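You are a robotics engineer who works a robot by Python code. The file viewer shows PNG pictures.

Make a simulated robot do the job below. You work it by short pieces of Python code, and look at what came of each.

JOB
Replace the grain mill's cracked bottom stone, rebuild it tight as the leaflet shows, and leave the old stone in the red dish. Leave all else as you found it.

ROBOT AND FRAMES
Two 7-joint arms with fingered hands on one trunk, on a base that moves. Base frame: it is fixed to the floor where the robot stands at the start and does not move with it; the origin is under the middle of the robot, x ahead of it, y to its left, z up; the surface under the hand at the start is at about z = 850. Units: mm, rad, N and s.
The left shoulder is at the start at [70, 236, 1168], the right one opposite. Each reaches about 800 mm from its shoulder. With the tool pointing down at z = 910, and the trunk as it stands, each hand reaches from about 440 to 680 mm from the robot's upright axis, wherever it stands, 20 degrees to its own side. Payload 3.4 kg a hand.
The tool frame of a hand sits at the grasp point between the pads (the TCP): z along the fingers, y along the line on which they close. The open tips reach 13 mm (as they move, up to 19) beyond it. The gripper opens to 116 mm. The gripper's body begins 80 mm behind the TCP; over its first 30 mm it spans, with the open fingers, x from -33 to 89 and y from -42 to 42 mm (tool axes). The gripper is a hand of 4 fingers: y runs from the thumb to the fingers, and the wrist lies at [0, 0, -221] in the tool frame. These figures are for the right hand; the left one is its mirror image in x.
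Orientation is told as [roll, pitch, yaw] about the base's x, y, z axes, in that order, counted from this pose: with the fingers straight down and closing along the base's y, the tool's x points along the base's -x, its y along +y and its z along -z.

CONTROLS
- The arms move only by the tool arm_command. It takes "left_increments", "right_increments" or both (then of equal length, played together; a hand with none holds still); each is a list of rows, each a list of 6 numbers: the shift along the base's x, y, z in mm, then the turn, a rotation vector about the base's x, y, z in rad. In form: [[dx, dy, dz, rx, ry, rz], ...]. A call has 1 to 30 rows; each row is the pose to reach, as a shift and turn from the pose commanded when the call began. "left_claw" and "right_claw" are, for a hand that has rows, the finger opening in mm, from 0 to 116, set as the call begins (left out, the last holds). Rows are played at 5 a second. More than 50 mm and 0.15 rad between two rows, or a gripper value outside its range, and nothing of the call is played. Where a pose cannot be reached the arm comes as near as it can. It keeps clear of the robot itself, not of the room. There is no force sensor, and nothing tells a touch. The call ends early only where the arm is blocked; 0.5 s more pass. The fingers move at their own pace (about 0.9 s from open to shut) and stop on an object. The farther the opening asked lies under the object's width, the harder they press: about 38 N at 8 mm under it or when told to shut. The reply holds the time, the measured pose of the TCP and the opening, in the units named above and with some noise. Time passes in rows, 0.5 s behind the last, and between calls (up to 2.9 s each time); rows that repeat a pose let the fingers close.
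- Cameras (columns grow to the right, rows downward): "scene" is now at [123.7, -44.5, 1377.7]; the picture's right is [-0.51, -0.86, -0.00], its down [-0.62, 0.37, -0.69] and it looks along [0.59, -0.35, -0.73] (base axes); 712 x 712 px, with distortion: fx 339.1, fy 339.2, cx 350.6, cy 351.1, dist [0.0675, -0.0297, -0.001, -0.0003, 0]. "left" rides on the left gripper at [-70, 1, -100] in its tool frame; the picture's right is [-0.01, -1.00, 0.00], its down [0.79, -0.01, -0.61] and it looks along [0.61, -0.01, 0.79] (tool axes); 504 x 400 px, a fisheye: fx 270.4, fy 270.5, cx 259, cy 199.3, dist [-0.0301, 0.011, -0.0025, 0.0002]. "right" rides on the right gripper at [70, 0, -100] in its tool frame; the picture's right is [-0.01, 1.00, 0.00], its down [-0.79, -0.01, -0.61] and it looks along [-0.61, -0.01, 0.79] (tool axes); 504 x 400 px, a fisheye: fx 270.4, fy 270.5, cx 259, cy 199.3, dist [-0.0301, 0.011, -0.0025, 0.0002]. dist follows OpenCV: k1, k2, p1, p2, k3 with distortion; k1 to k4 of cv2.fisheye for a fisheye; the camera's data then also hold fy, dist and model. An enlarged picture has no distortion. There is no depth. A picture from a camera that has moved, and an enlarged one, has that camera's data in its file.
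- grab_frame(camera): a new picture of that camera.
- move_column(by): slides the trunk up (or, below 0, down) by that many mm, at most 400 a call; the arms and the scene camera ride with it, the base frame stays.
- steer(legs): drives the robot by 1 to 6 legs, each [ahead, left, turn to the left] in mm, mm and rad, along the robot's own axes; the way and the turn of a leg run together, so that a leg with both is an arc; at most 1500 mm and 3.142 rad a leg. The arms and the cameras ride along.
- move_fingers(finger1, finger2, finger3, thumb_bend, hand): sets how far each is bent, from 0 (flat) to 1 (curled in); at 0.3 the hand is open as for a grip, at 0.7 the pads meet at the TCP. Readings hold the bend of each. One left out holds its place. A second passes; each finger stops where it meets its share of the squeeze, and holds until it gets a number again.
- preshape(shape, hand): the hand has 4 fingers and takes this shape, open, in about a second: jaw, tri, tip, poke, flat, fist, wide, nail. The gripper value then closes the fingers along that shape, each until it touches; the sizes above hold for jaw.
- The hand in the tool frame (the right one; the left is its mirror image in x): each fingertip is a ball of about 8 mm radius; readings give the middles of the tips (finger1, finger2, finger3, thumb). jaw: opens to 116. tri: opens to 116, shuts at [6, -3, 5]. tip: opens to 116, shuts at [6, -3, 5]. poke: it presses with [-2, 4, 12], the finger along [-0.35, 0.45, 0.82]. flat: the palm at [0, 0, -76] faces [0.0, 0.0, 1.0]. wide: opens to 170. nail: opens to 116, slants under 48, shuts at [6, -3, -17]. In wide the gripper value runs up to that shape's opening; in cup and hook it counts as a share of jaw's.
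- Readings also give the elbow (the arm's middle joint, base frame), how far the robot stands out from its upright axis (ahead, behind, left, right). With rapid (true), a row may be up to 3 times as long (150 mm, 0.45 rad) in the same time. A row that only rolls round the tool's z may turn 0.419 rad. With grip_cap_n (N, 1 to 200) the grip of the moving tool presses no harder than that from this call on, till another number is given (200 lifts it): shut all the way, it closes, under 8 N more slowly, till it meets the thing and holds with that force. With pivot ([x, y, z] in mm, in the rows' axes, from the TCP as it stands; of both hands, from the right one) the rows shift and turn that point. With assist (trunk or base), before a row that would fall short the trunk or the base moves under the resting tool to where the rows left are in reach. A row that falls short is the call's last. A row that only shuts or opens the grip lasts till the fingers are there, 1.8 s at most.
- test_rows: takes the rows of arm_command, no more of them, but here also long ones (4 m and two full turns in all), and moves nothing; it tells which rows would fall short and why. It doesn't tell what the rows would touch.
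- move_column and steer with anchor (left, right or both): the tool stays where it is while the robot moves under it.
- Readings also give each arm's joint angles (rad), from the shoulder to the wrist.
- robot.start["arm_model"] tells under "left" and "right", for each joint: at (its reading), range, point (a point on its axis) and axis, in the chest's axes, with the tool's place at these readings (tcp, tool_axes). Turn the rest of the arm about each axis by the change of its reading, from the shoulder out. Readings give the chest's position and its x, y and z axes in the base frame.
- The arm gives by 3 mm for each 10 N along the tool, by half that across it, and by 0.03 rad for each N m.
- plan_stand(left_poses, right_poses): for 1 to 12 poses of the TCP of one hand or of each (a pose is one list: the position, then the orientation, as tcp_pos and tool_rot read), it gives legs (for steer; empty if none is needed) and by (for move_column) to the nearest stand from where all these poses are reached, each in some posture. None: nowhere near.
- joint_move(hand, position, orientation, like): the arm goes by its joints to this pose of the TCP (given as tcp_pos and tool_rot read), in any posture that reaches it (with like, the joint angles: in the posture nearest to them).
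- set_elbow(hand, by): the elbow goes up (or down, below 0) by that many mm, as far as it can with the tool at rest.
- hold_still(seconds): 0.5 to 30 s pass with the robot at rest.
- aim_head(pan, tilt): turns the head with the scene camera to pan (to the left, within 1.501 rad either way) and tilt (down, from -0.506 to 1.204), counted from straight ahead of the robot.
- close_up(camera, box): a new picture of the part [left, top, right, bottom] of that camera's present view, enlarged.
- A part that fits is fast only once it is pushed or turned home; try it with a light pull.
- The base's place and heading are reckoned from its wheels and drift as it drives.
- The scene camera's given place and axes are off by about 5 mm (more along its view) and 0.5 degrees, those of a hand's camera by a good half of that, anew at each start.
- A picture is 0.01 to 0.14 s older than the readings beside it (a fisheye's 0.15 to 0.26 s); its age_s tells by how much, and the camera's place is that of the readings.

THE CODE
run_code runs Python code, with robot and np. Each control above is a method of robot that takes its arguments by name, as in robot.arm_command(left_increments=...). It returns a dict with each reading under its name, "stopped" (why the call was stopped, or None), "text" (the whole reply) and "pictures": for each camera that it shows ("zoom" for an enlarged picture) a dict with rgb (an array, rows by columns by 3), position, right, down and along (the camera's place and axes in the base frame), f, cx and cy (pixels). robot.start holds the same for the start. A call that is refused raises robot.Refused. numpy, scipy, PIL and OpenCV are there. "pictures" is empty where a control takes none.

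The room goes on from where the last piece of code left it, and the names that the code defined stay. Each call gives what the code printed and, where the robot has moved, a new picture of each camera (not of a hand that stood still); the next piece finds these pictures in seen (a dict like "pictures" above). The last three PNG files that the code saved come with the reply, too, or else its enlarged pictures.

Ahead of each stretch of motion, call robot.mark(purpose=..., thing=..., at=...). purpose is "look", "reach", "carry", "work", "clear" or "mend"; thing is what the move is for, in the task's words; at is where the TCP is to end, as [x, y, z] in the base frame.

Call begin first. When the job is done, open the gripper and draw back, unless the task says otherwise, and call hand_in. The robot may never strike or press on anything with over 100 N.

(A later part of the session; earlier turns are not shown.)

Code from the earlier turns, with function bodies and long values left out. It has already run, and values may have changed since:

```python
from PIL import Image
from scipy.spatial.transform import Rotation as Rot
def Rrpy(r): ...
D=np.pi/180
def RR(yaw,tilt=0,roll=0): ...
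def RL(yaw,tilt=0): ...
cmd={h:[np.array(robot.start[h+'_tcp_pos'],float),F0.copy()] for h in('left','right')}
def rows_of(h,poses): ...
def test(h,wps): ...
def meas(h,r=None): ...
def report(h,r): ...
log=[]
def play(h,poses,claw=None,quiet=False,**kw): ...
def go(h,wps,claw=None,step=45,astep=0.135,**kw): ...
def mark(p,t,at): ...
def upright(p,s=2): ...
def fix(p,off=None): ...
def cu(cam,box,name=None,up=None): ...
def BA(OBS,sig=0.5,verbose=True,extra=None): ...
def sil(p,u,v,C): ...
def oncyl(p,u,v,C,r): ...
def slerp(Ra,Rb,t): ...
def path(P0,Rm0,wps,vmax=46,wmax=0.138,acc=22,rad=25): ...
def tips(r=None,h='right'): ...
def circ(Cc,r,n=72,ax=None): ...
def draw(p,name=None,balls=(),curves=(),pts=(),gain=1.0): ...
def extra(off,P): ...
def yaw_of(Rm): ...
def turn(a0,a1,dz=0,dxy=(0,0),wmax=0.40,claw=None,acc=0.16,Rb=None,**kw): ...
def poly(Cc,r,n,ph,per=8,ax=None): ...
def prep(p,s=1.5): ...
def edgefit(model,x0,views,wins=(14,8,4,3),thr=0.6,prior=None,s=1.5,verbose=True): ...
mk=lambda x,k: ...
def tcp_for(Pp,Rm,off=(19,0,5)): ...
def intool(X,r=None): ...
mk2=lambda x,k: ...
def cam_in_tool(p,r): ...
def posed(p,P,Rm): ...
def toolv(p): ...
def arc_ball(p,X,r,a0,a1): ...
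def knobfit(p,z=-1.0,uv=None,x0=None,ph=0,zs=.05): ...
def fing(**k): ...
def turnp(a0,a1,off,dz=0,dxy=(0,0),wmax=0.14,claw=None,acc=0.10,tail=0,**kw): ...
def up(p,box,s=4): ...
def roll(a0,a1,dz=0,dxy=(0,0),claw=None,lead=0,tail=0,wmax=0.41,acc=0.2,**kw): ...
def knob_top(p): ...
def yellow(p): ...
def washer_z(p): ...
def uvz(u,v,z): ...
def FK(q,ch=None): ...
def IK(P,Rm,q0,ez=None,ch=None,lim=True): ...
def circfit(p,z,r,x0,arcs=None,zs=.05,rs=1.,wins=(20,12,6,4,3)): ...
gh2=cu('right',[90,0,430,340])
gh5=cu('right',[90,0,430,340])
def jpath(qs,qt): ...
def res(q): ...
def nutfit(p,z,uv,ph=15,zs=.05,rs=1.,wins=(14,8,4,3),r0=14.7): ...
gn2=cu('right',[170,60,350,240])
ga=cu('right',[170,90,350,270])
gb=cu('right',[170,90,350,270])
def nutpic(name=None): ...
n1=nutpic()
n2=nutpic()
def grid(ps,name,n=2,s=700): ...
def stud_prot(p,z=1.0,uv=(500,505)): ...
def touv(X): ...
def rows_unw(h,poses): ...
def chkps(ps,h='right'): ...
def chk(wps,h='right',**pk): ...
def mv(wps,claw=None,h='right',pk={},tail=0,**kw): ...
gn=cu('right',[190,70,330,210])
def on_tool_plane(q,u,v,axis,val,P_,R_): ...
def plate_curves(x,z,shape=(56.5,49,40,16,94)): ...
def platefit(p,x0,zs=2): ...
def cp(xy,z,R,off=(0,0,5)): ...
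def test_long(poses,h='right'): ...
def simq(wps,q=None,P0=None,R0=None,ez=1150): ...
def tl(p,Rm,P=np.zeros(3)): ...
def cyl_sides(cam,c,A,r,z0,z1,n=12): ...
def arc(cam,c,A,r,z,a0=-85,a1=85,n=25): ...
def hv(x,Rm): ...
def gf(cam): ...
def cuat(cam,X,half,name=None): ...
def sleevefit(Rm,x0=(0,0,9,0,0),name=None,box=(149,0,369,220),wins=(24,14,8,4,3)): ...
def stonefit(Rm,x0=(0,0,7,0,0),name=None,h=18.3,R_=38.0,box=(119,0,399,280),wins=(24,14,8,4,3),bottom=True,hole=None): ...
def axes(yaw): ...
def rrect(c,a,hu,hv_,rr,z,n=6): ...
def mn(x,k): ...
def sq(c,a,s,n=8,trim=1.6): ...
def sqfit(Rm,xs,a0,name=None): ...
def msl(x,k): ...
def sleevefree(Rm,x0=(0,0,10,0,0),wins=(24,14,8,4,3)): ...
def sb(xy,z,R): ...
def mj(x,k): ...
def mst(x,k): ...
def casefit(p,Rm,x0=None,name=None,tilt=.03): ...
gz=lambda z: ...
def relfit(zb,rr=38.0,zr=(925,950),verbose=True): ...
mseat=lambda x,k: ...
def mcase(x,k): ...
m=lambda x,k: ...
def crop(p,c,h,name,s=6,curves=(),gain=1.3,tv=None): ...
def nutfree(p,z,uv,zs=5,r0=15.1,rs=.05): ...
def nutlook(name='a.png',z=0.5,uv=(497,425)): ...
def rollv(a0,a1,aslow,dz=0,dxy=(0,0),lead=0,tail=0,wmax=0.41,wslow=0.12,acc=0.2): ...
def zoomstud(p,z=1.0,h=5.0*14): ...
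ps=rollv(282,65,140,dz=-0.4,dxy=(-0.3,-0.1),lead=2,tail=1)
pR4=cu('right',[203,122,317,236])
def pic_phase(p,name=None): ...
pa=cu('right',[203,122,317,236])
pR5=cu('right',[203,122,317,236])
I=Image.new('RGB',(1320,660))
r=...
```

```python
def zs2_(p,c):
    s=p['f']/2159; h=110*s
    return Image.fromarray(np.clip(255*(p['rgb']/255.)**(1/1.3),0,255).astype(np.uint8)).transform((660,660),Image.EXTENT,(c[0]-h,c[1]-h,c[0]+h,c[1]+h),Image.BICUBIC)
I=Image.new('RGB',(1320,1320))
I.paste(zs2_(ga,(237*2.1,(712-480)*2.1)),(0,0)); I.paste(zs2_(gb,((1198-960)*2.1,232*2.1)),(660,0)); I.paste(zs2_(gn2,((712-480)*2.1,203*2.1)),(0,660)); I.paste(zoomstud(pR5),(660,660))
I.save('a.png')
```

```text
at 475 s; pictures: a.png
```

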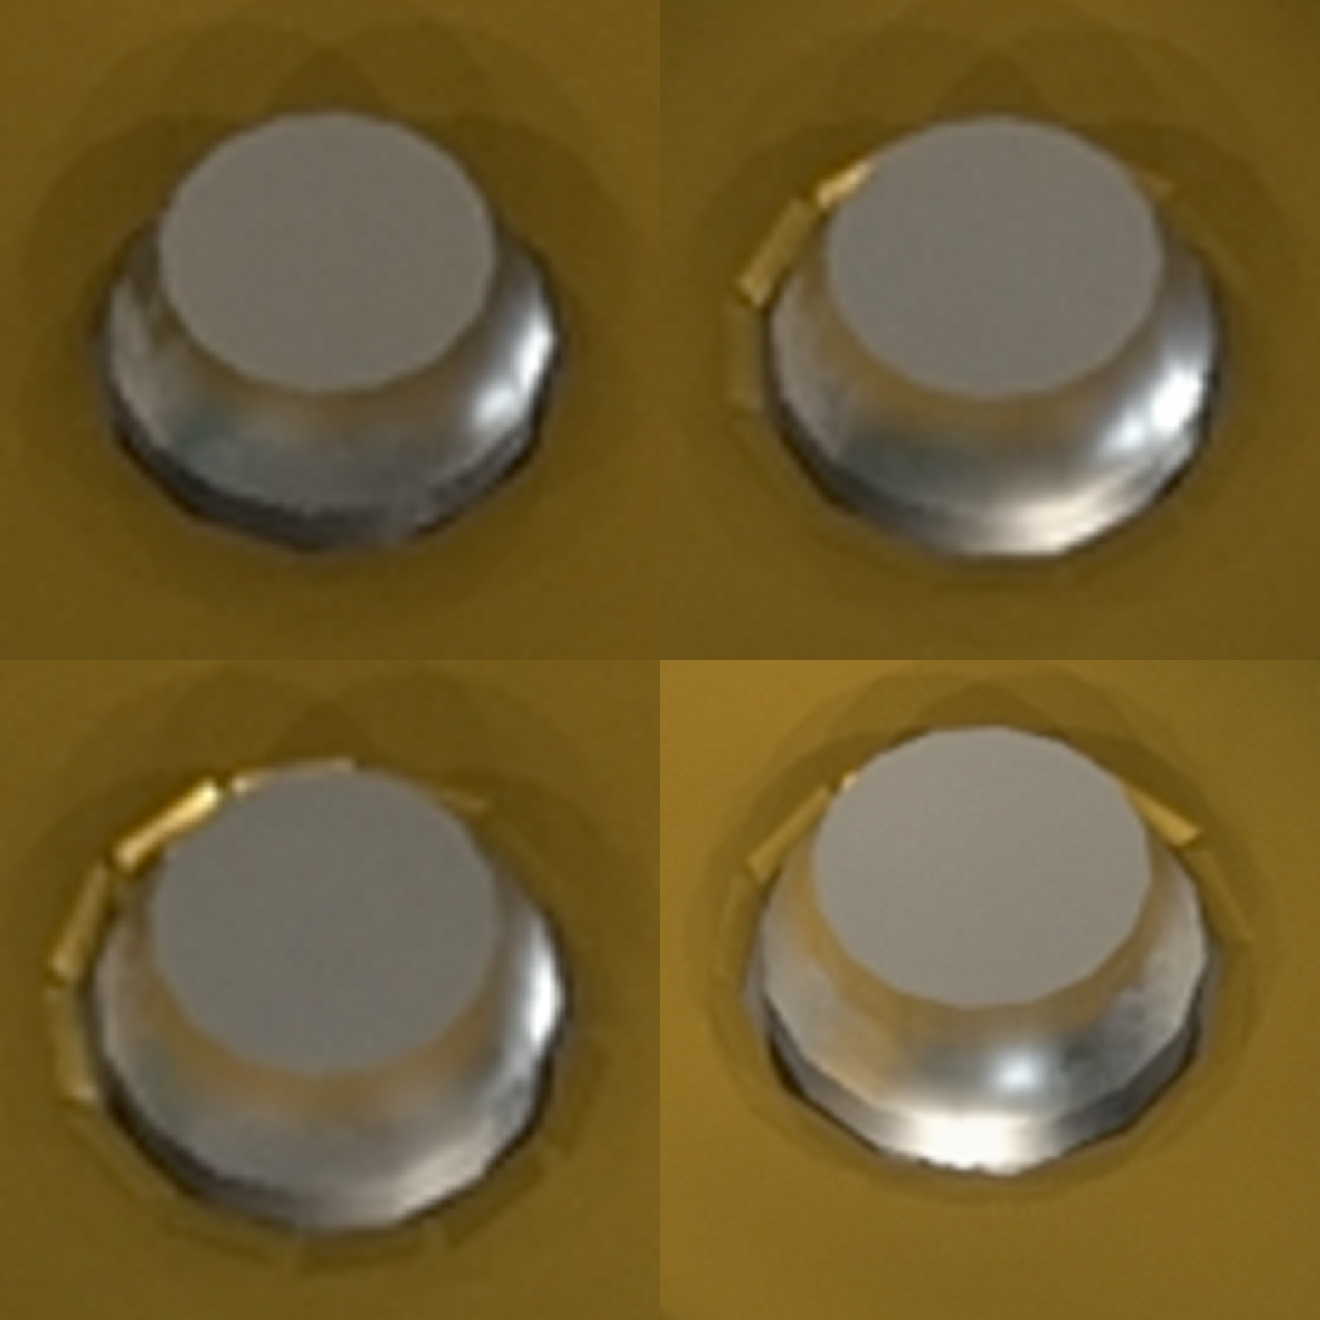

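```python
P0=cmd['right'][0].copy(); XL=np.array([506.5,-178.4])
mark('reach','left brass nut',[XL[0],XL[1],997])
w=[((P0[0],P0[1],1012),RR(20),14,3),((P0[0],P0[1],1084),RR(42),46,30),((XL[0],XL[1],1084),RR(92),46,30),((XL[0],XL[1],1015),RR(112),35,3),((XL[0],XL[1],997.0),RR(112),10)]
ps=path(P0,cmd['right'][1],w); print(len(ps),chkps(ps))
r=play('right',[(P0,RR(20))]*2+ps+[ps[-1]],claw=30); print(r['right_fingertips'])
x,pr=nutlook()
pL0=cu('right',[203,122,317,236]); zoomstud(pL0).save('c.png')
pl_=cuat('left',[497,-255,1000],30,'b.png')
```

```text
17 every row is in reach
right t=480.3 cmd [ 506.5 -178.4  997. ] err [0.1 1.6 1.4] rot err mrad [-6. -2. -5.] w 30.2 bend [0.6, 0.59, 0.6, 0.6] j7 0.525 stopped None
[[18.7, 22.9, 3.9], [-18.3, 24.1, 4.1], [-19.1, -23.1, 4.4], [19.3, -22.3, 5.6]]
nut [ 0.95  0.06 15.1  12.24  3.5 ] score 3.4
stud proud 2.75 (px 4046)  phase rel mill 16.6  nut in cmd terms [ 506.8 -179.3  993.5]
at 480 s; pictures: scene, right, a.png, c.png, b.png
```

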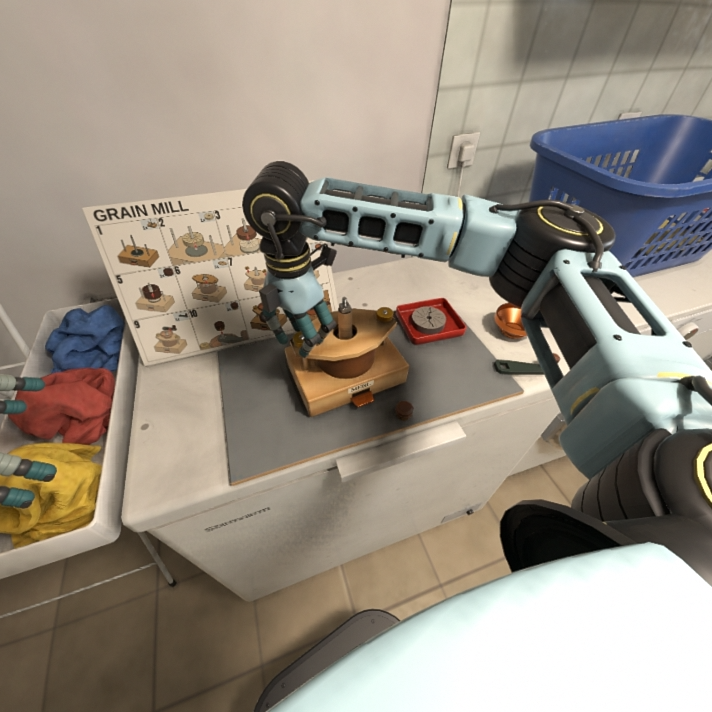

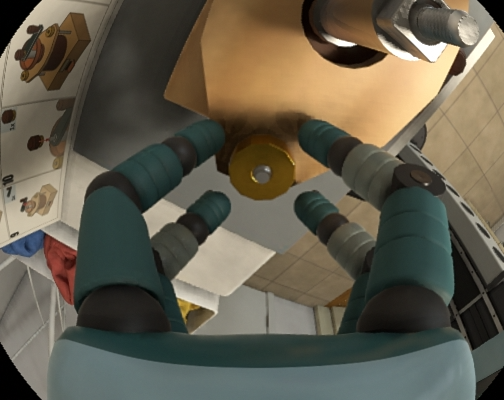

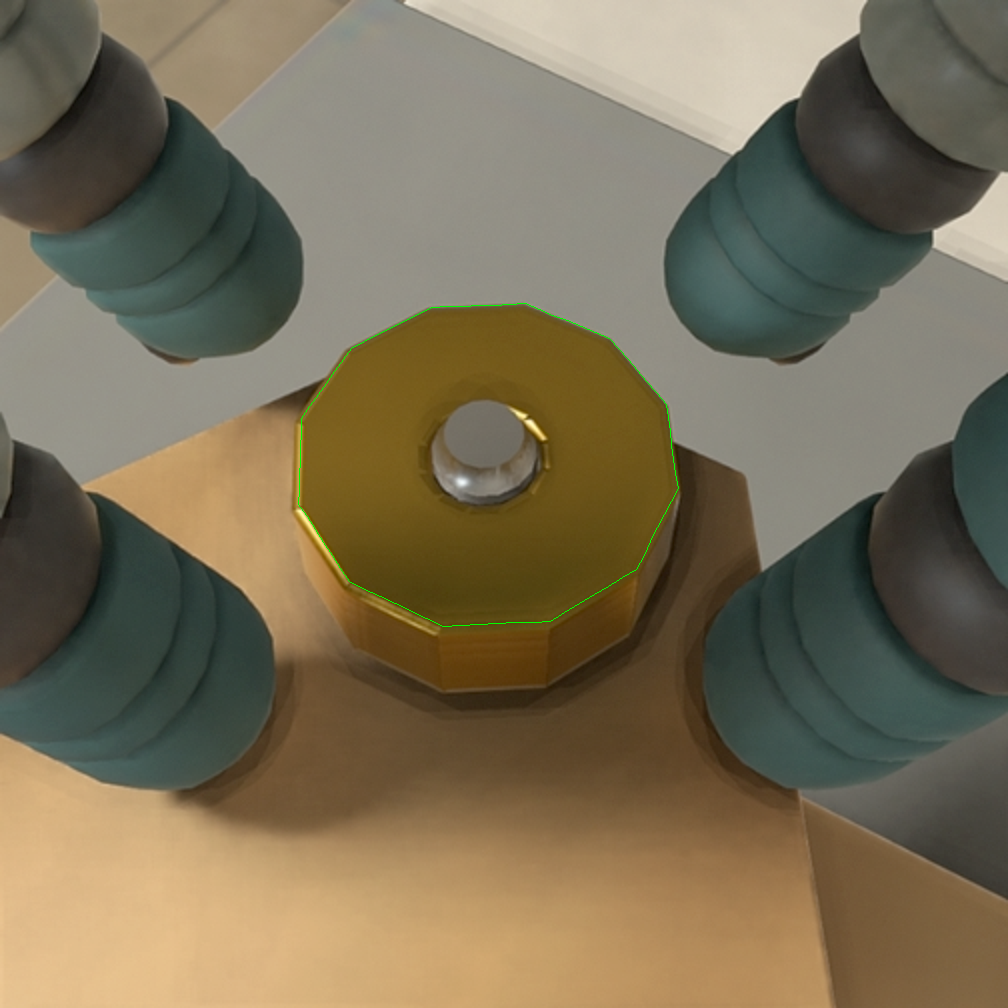

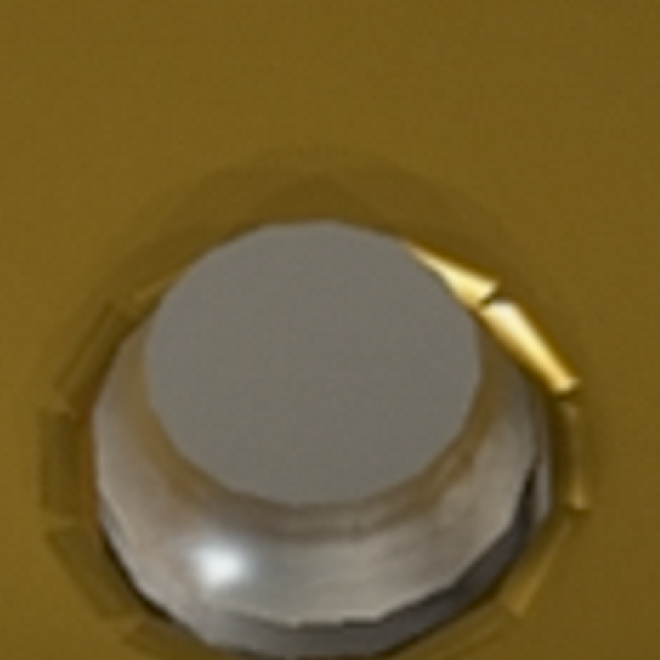

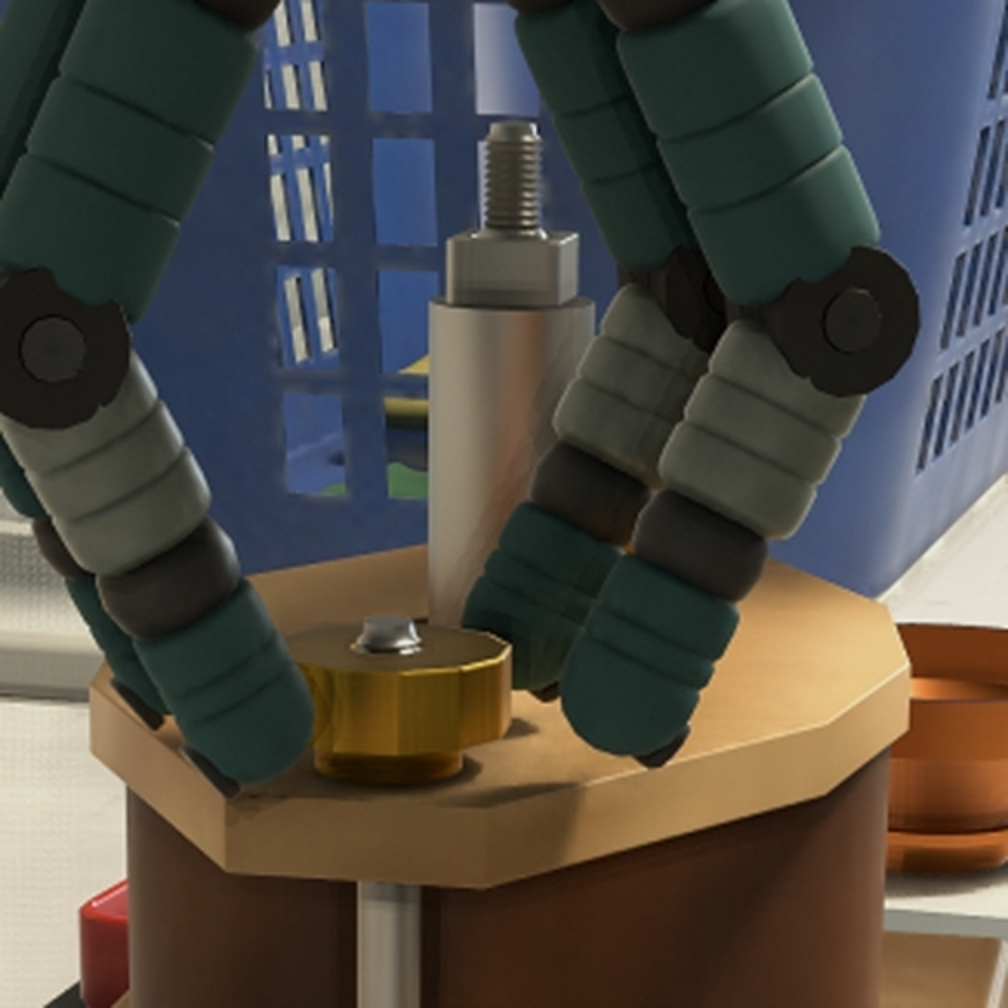

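```python
T=cmd['right'][0]+RR(112)@np.array([1.4,0.1,0]); T[2]=996.5
mark('work','left brass nut',T)
old=cmd['right']; cmd['right']=[T.copy(),RR(112)]; ps=rollv(112,22,90,dz=-0.1,lead=5,tail=1,wslow=0.11); cmd['right']=old
print(len(ps))
r=play('right',ps,claw=4,grip_cap_n=12); print(r['right_fingertips'])
x,pr=nutlook()
pL1=cu('right',[203,122,317,236]); zoomstud(pL1).save('c.png')
pl_=cuat('left',[497,-255,1000],30,'b.png')
```

```text
20
right t=485.0 cmd [ 506.93 -179.74  996.4 ] err [ 0.07 -0.06  0.3 ] rot err mrad [-2.  8.  2.] w 1.6 bend [0.71, 0.69, 0.72, 0.7] j7 2.075 stopped None
[[18.6, 7.2, 3.2], [-18.7, 9.7, 4.0], [-18.1, -3.3, 3.0], [19.2, -6.3, 4.6]]
nut [-2.77  0.23 15.1  12.88  3.93] score 2.71
stud proud 3.02 (px 4249)  phase rel mill 16.3  nut in cmd terms [ 509.42 -178.48  992.47]
at 485 s; pictures: scene, right, a.png, c.png, b.png
```

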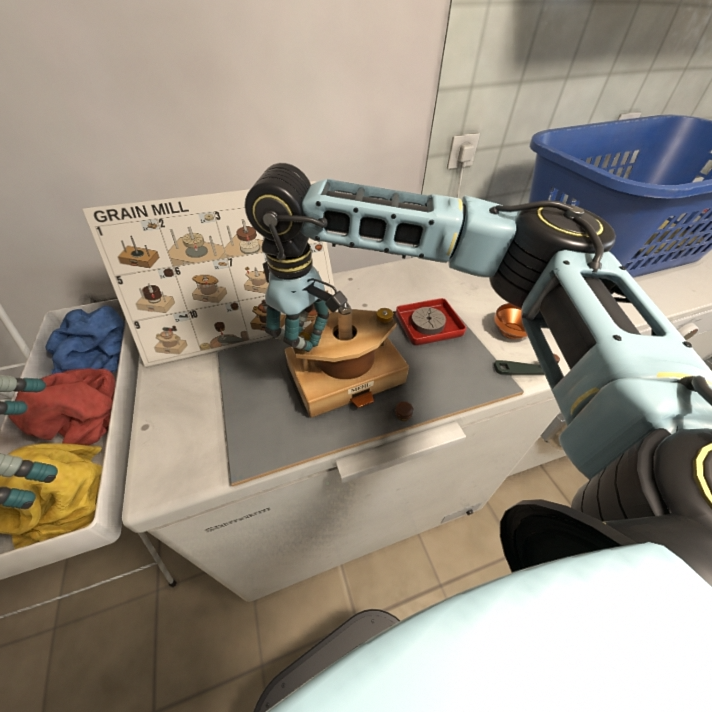

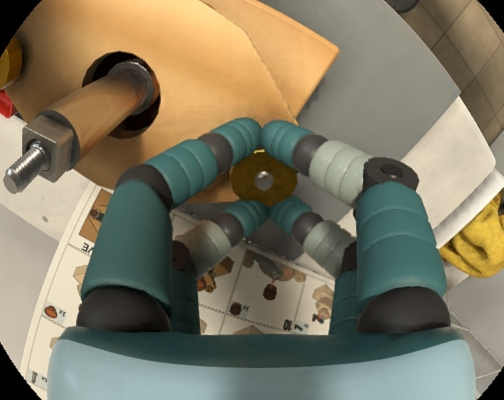

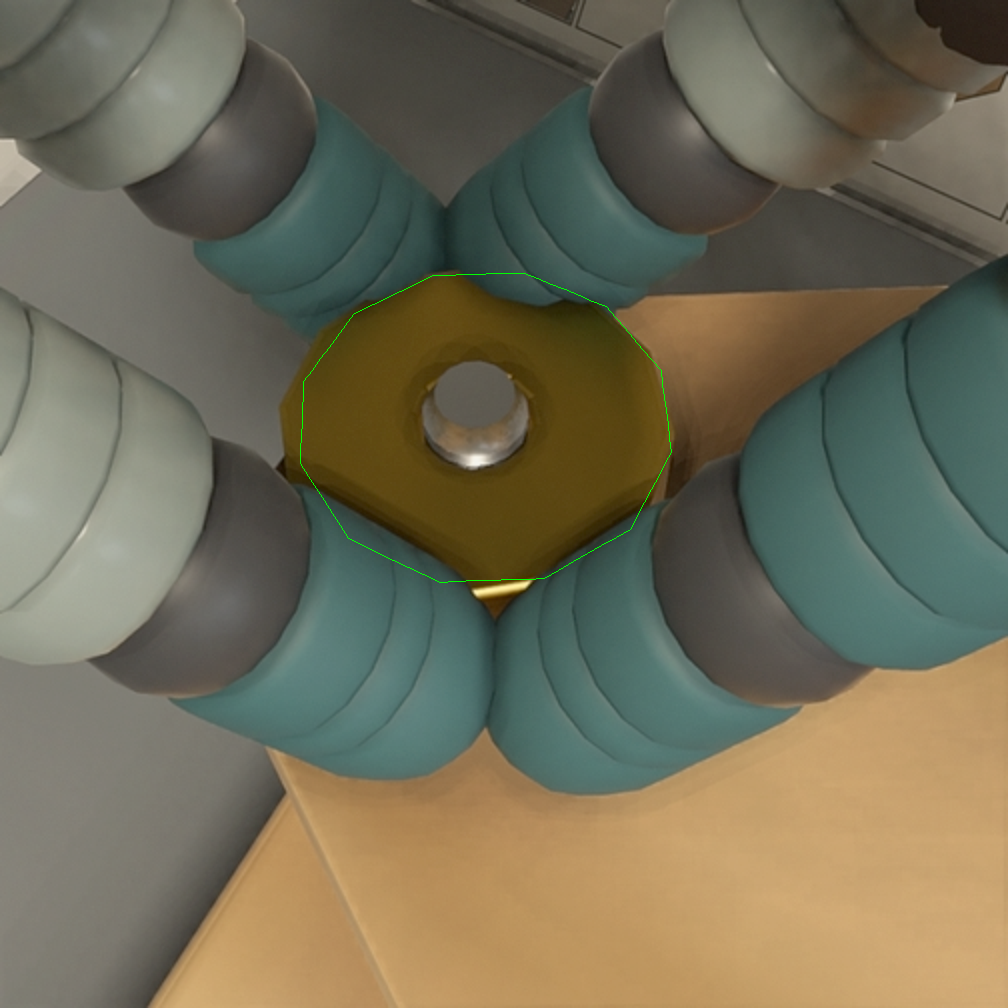

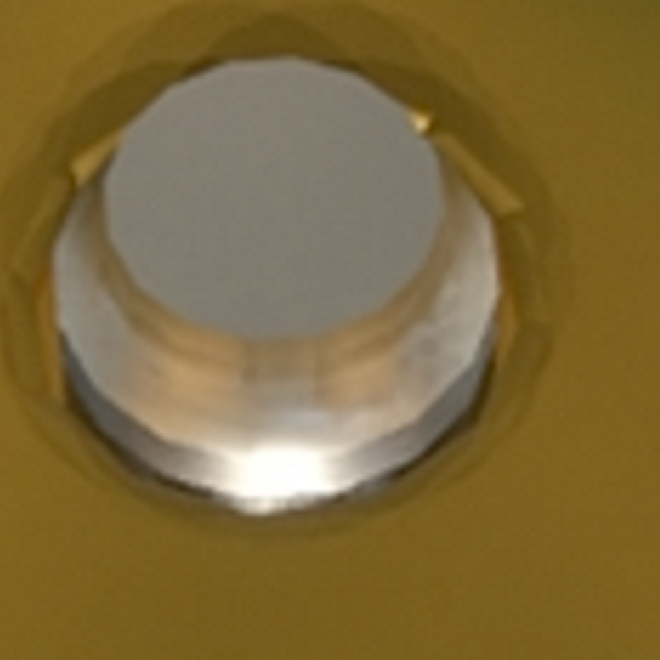

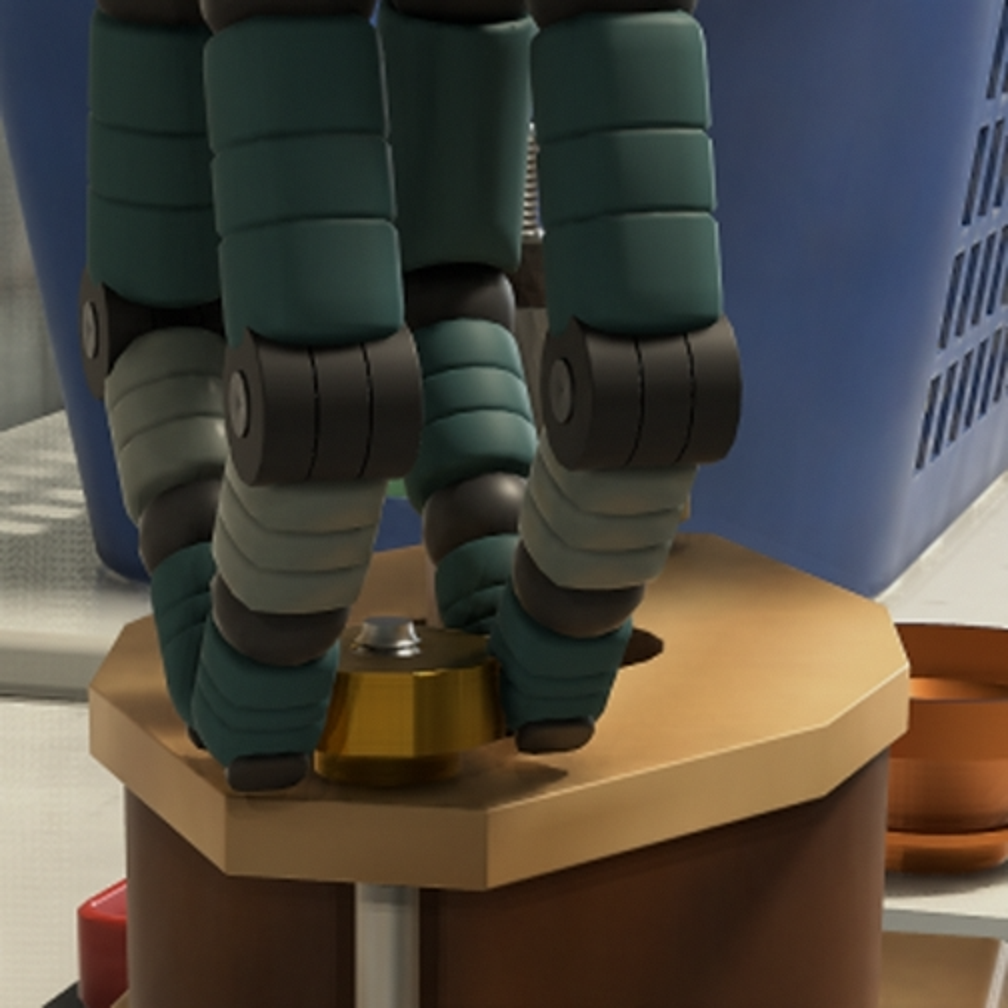

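```python
r=play('right',rollv(22,-18,22,dz=-0.1,tail=1,wslow=0.1)); print(r['right_fingertips'])
pL2=cu('right',[203,122,317,236])
I=Image.new('RGB',(1320,660))
for i,q in enumerate([pL1,pL2]): I.paste(zoomstud(q),(i*660,0))
I.save('a.png')
Image.fromarray(np.clip(255*(pL2['rgb']/255.)**(1/1.5),0,255).astype(np.uint8)).save('c.png')
pl_=cuat('left',[497,-255,1000],30,'b.png')
```

```text
right t=487.1 cmd [ 506.93 -179.74  996.3 ] err [-0.43  0.34  0.1 ] rot err mrad [-3.  5. 10.] w 2.9 bend [0.71, 0.68, 0.72, 0.7] j7 2.768 stopped None
[[18.3, 6.6, 2.6], [-19.2, 11.9, 3.9], [-18.1, -3.3, 3.0], [19.5, -9.9, 4.3]]
at 487 s; pictures: scene, right, a.png, c.png, b.png
```

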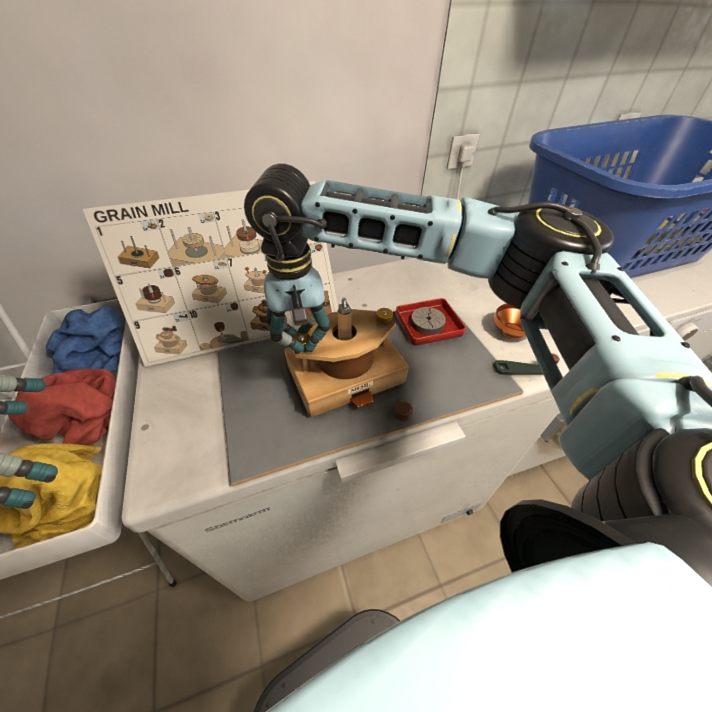

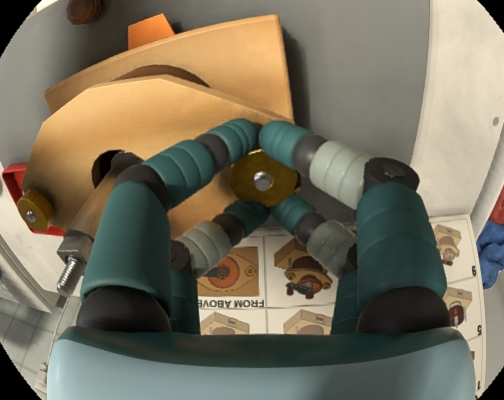

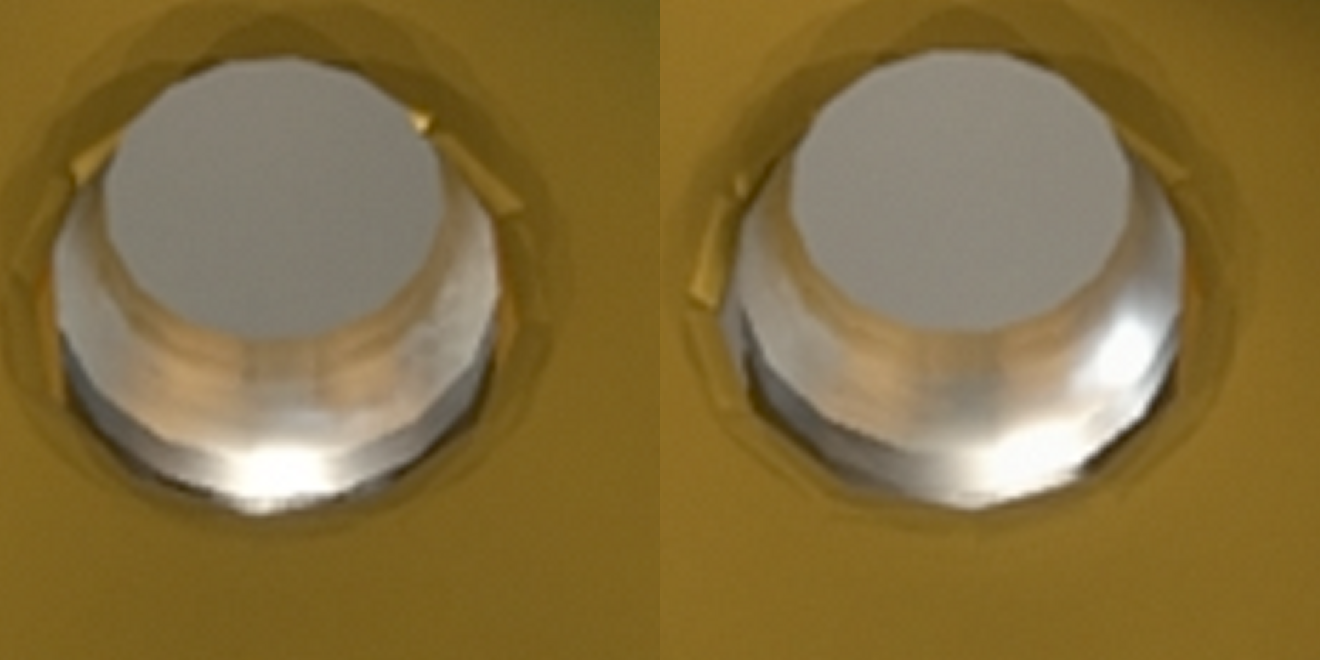

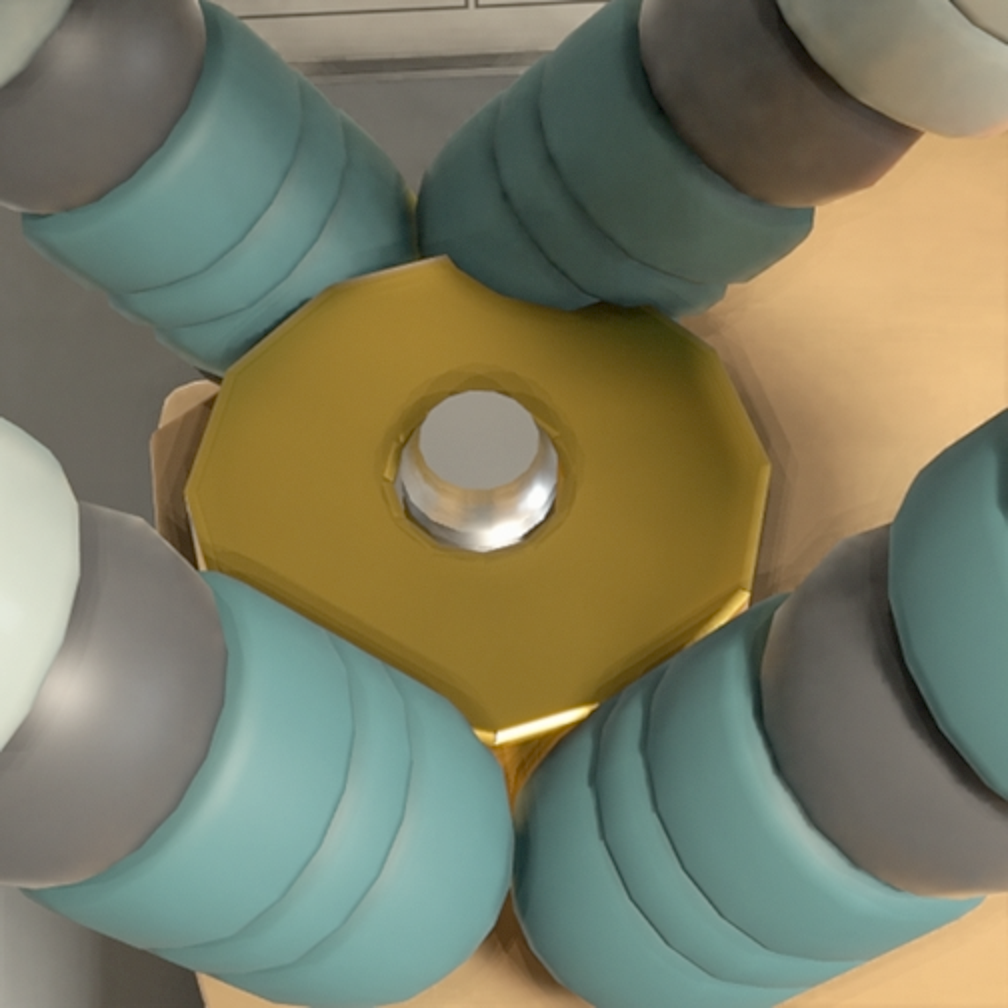

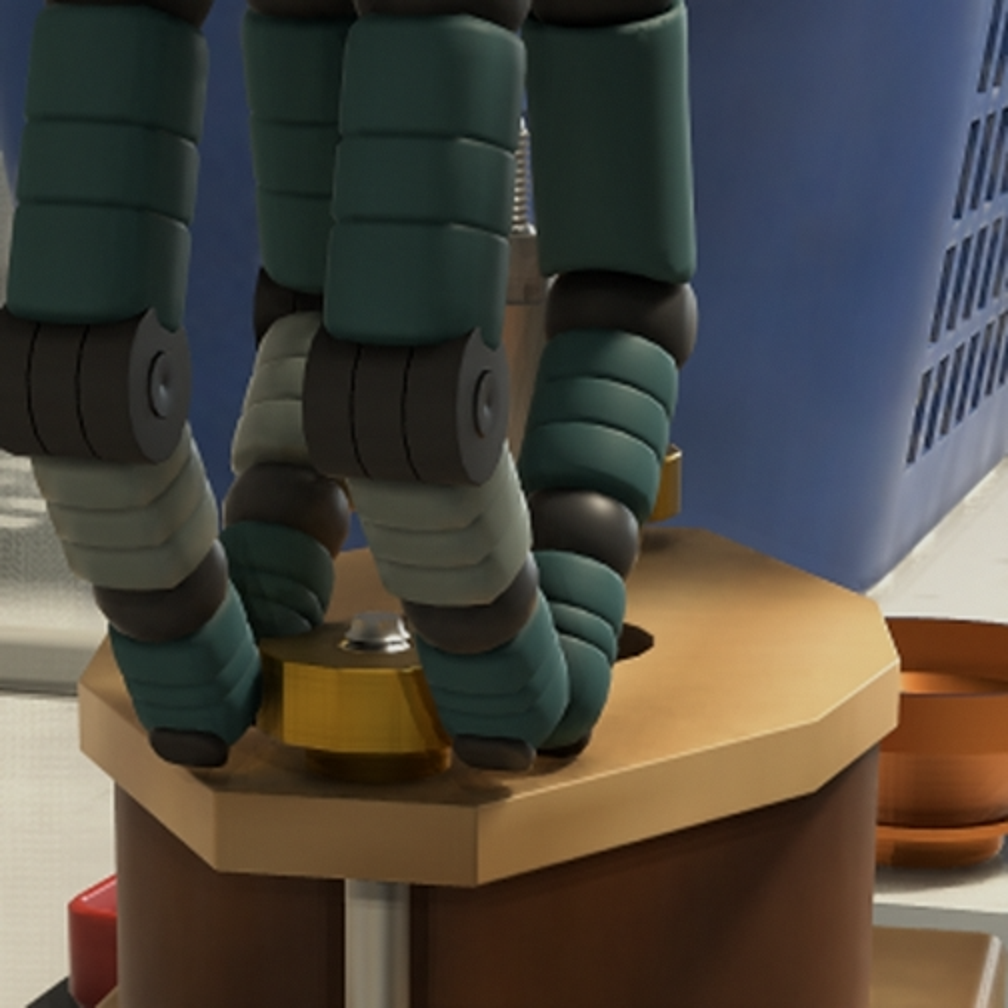

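```python
q=cuat('scene',[419,-647,880],45); S=fix(q)
HC=np.array([419.74,-647.58,0])+RR(100)@np.array([-1.1,1.2,0]); print(HC)
m=lambda x,k:[circ([x[0],x[1],x[2]],47,72)]
xh=edgefit(m,[HC[0],HC[1],902],[q],prior=[6,6,.5],wins=(30,16,8,4))
draw(q,'a.png',curves=m(xh,0))
x,im=circfit(gh5,-3,47,[-1,1],zs=3); im.save('b.png')
x,im=circfit(gh2,-3,47,[-1,1],zs=3); im.save('c.png')
```

```text
[ 418.37 -646.71    0.  ]
fit [ 416.12 -645.98  900.55] n [53] inl 0.77
fit [-0.68  0.9  46.86 -2.28] n [91] inl 0.97
fit [-1.6  -1.26 46.61 -0.88] n [77] inl 0.63
at 487 s; pictures: a.png, b.png, c.png
```

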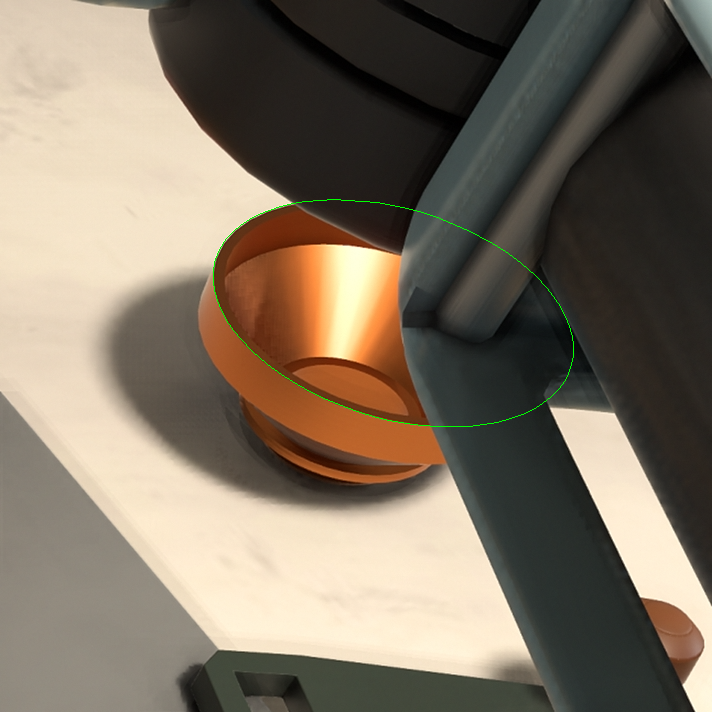

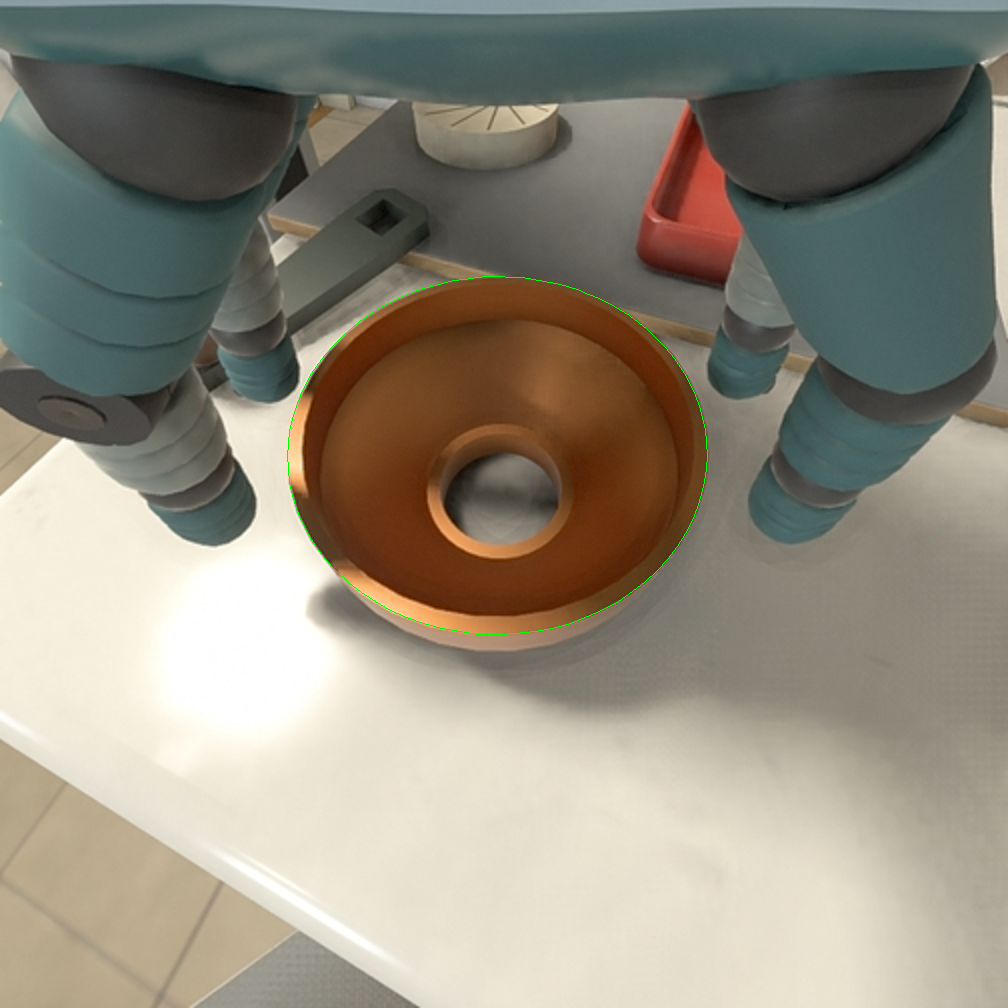

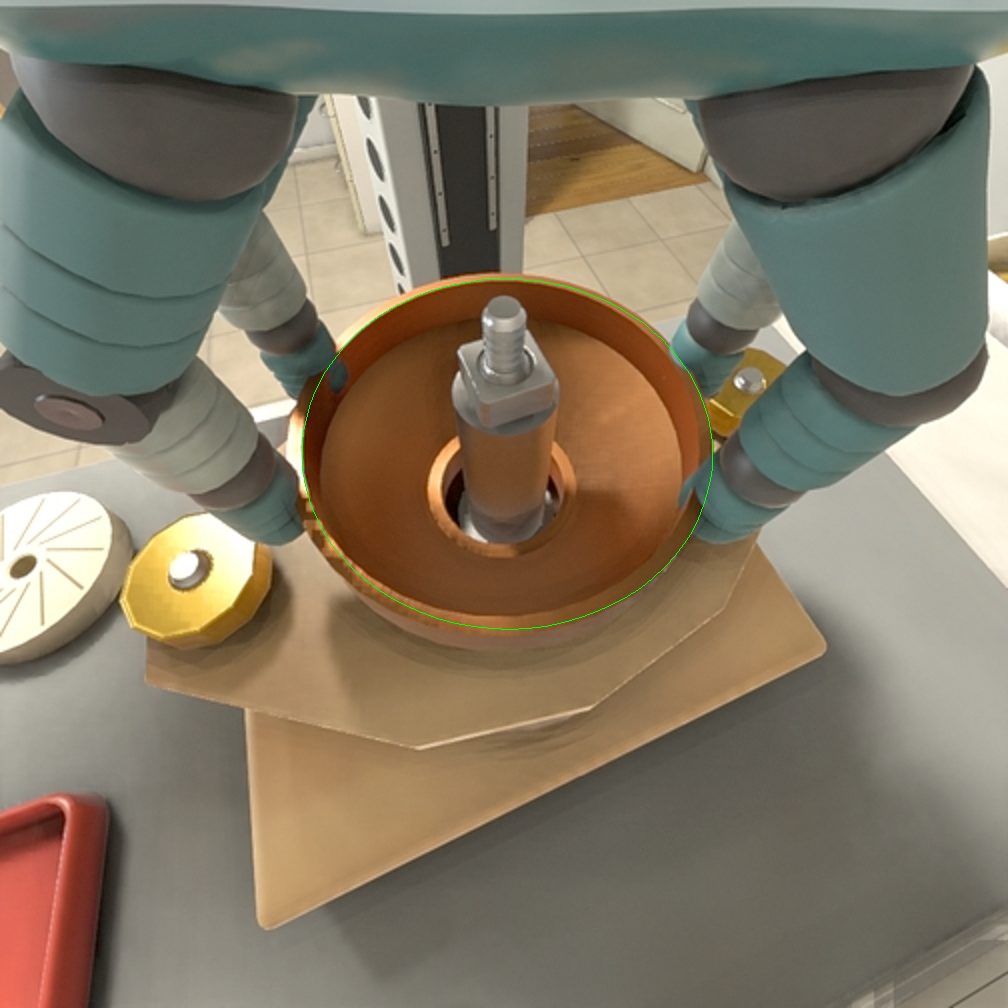

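```python
P0=cmd['right'][0].copy()
mark('clear','left brass nut',[503,-205,1082])
w=[((P0[0],P0[1],1012),RR(-18),14,3),((P0[0],P0[1],1062),RR(-8),46,14),((503,-205,1082),RR(0),46)]
ps=path(P0,cmd['right'][1],w)
r=play('right',[(P0,RR(-18))]*2+ps,claw=30)
RH=RR(100); HT=np.array([419.74,-647.58,0])+RH@np.array([-0.68,0.9,0])
mark('reach','hopper',[HT[0],HT[1],899.3])
w=[((475,-400,1086),RR(45),46,60),((HT[0]+3,HT[1]+12,1010),RR(92),46,45),((HT[0],HT[1],925),RH,36)]
r=mv(w,claw=106,tail=1); print(r['right_fingertips'])
p=cu('right',[109,20,409,320]); x,im=circfit(p,23.4,46.9,[0,0],zs=2,rs=.05); im.save('a.png')
```

```text
right t=490.2 cmd [ 503. -205. 1082.] err [ 0.7 -1.2  0.1] rot err mrad [-4.  3.  1.] w 31.1 bend [0.6, 0.6, 0.59, 0.59] j7 2.412 stopped None
right t=494.5 cmd [ 418.74 -647.07  925.  ] err [-0.34 -0.13  0.8 ] rot err mrad [2. 1. 1.] w 106.5 bend [0.34, 0.33, 0.34, 0.33] j7 -0.59 stopped None
[[19.7, 61.2, 4.9], [-19.3, 60.8, 5.5], [-18.5, -61.1, 5.0], [18.5, -60.6, 5.0]]
fit [-1.38  1.97 46.9  25.59] n [91] inl 0.97
at 495 s; pictures: scene, right, a.png
```

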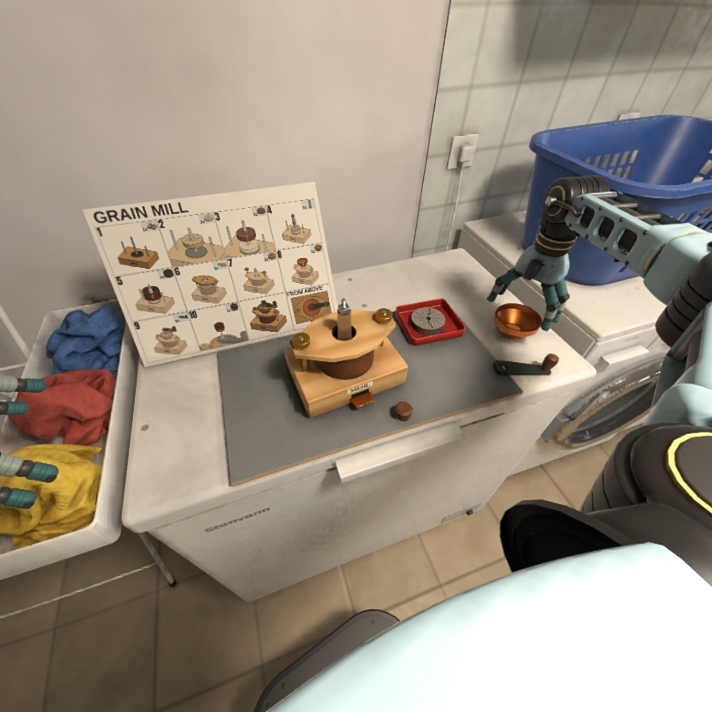

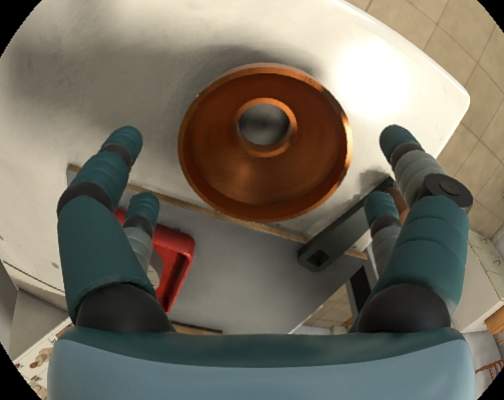

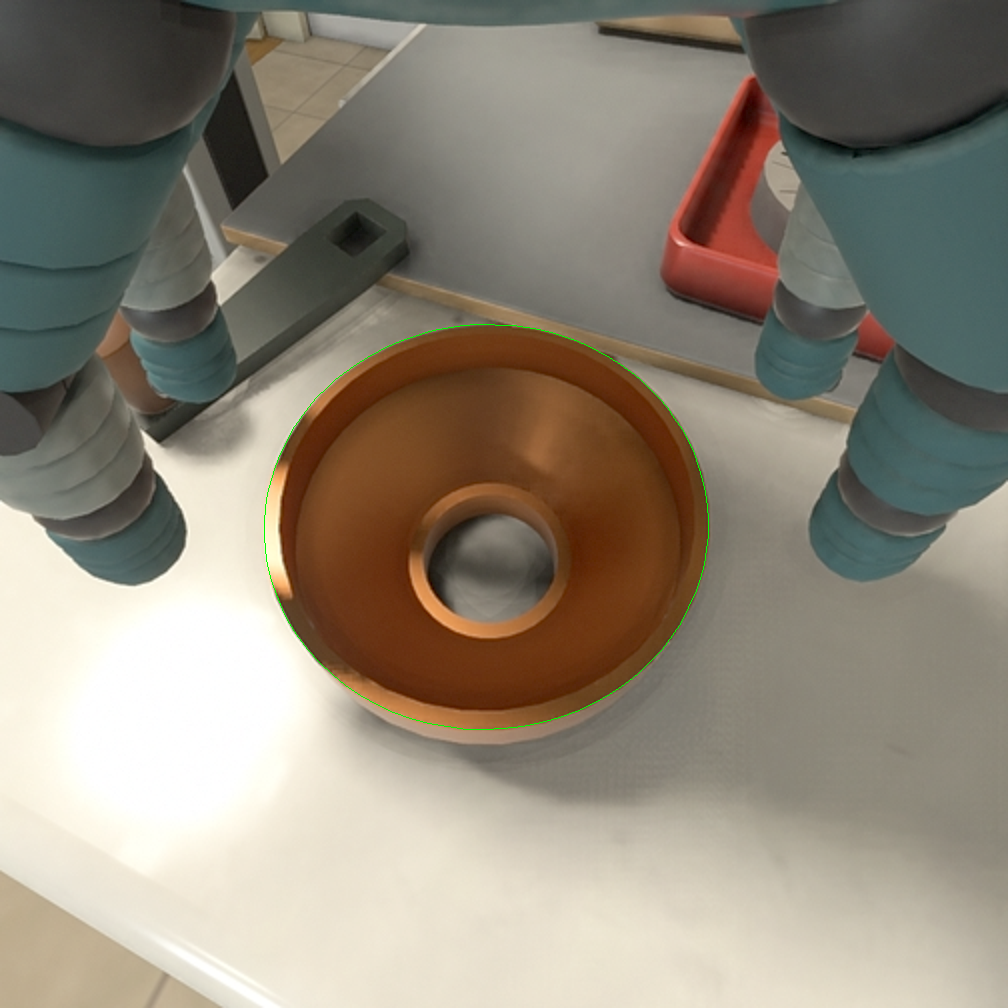

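```python
T=cmd['right'][0]+RH@np.array([-1.3,1.55,0]); T[2]=897.7
r=mv([((T[0],T[1],T[2]),RH,14)])
r=play('right',[(T,RH)]*3,claw=70,grip_cap_n=18); print(r['right_fingertips'])
p=cu('right',[109,20,409,320]); x,im=circfit(p,-2,46.9,[0,0.4],zs=2,rs=.05,wins=(10,6,4,3)); im.save('a.png')
```

```text
right t=495.6 cmd [ 416.98 -646.06  897.7 ] err [ 0.52  0.46 -0.1 ] rot err mrad [ 4.  2. -0.] w 106.5 bend [0.34, 0.33, 0.34, 0.33] j7 -0.592 stopped None
right t=496.9 cmd [ 416.98 -646.06  897.7 ] err [0.32 0.56 0.2 ] rot err mrad [ 4.  2. -0.] w 80.3 bend [0.42, 0.43, 0.42, 0.43] j7 -0.59 stopped None
[[18.3, 47.8, 4.8], [-18.7, 47.3, 4.8], [-18.1, -48.3, 5.6], [18.8, -46.8, 4.4]]
fit [ 1.07  0.14 46.9  -1.98] n [84] inl 0.91
at 497 s; pictures: scene, right, a.png
```

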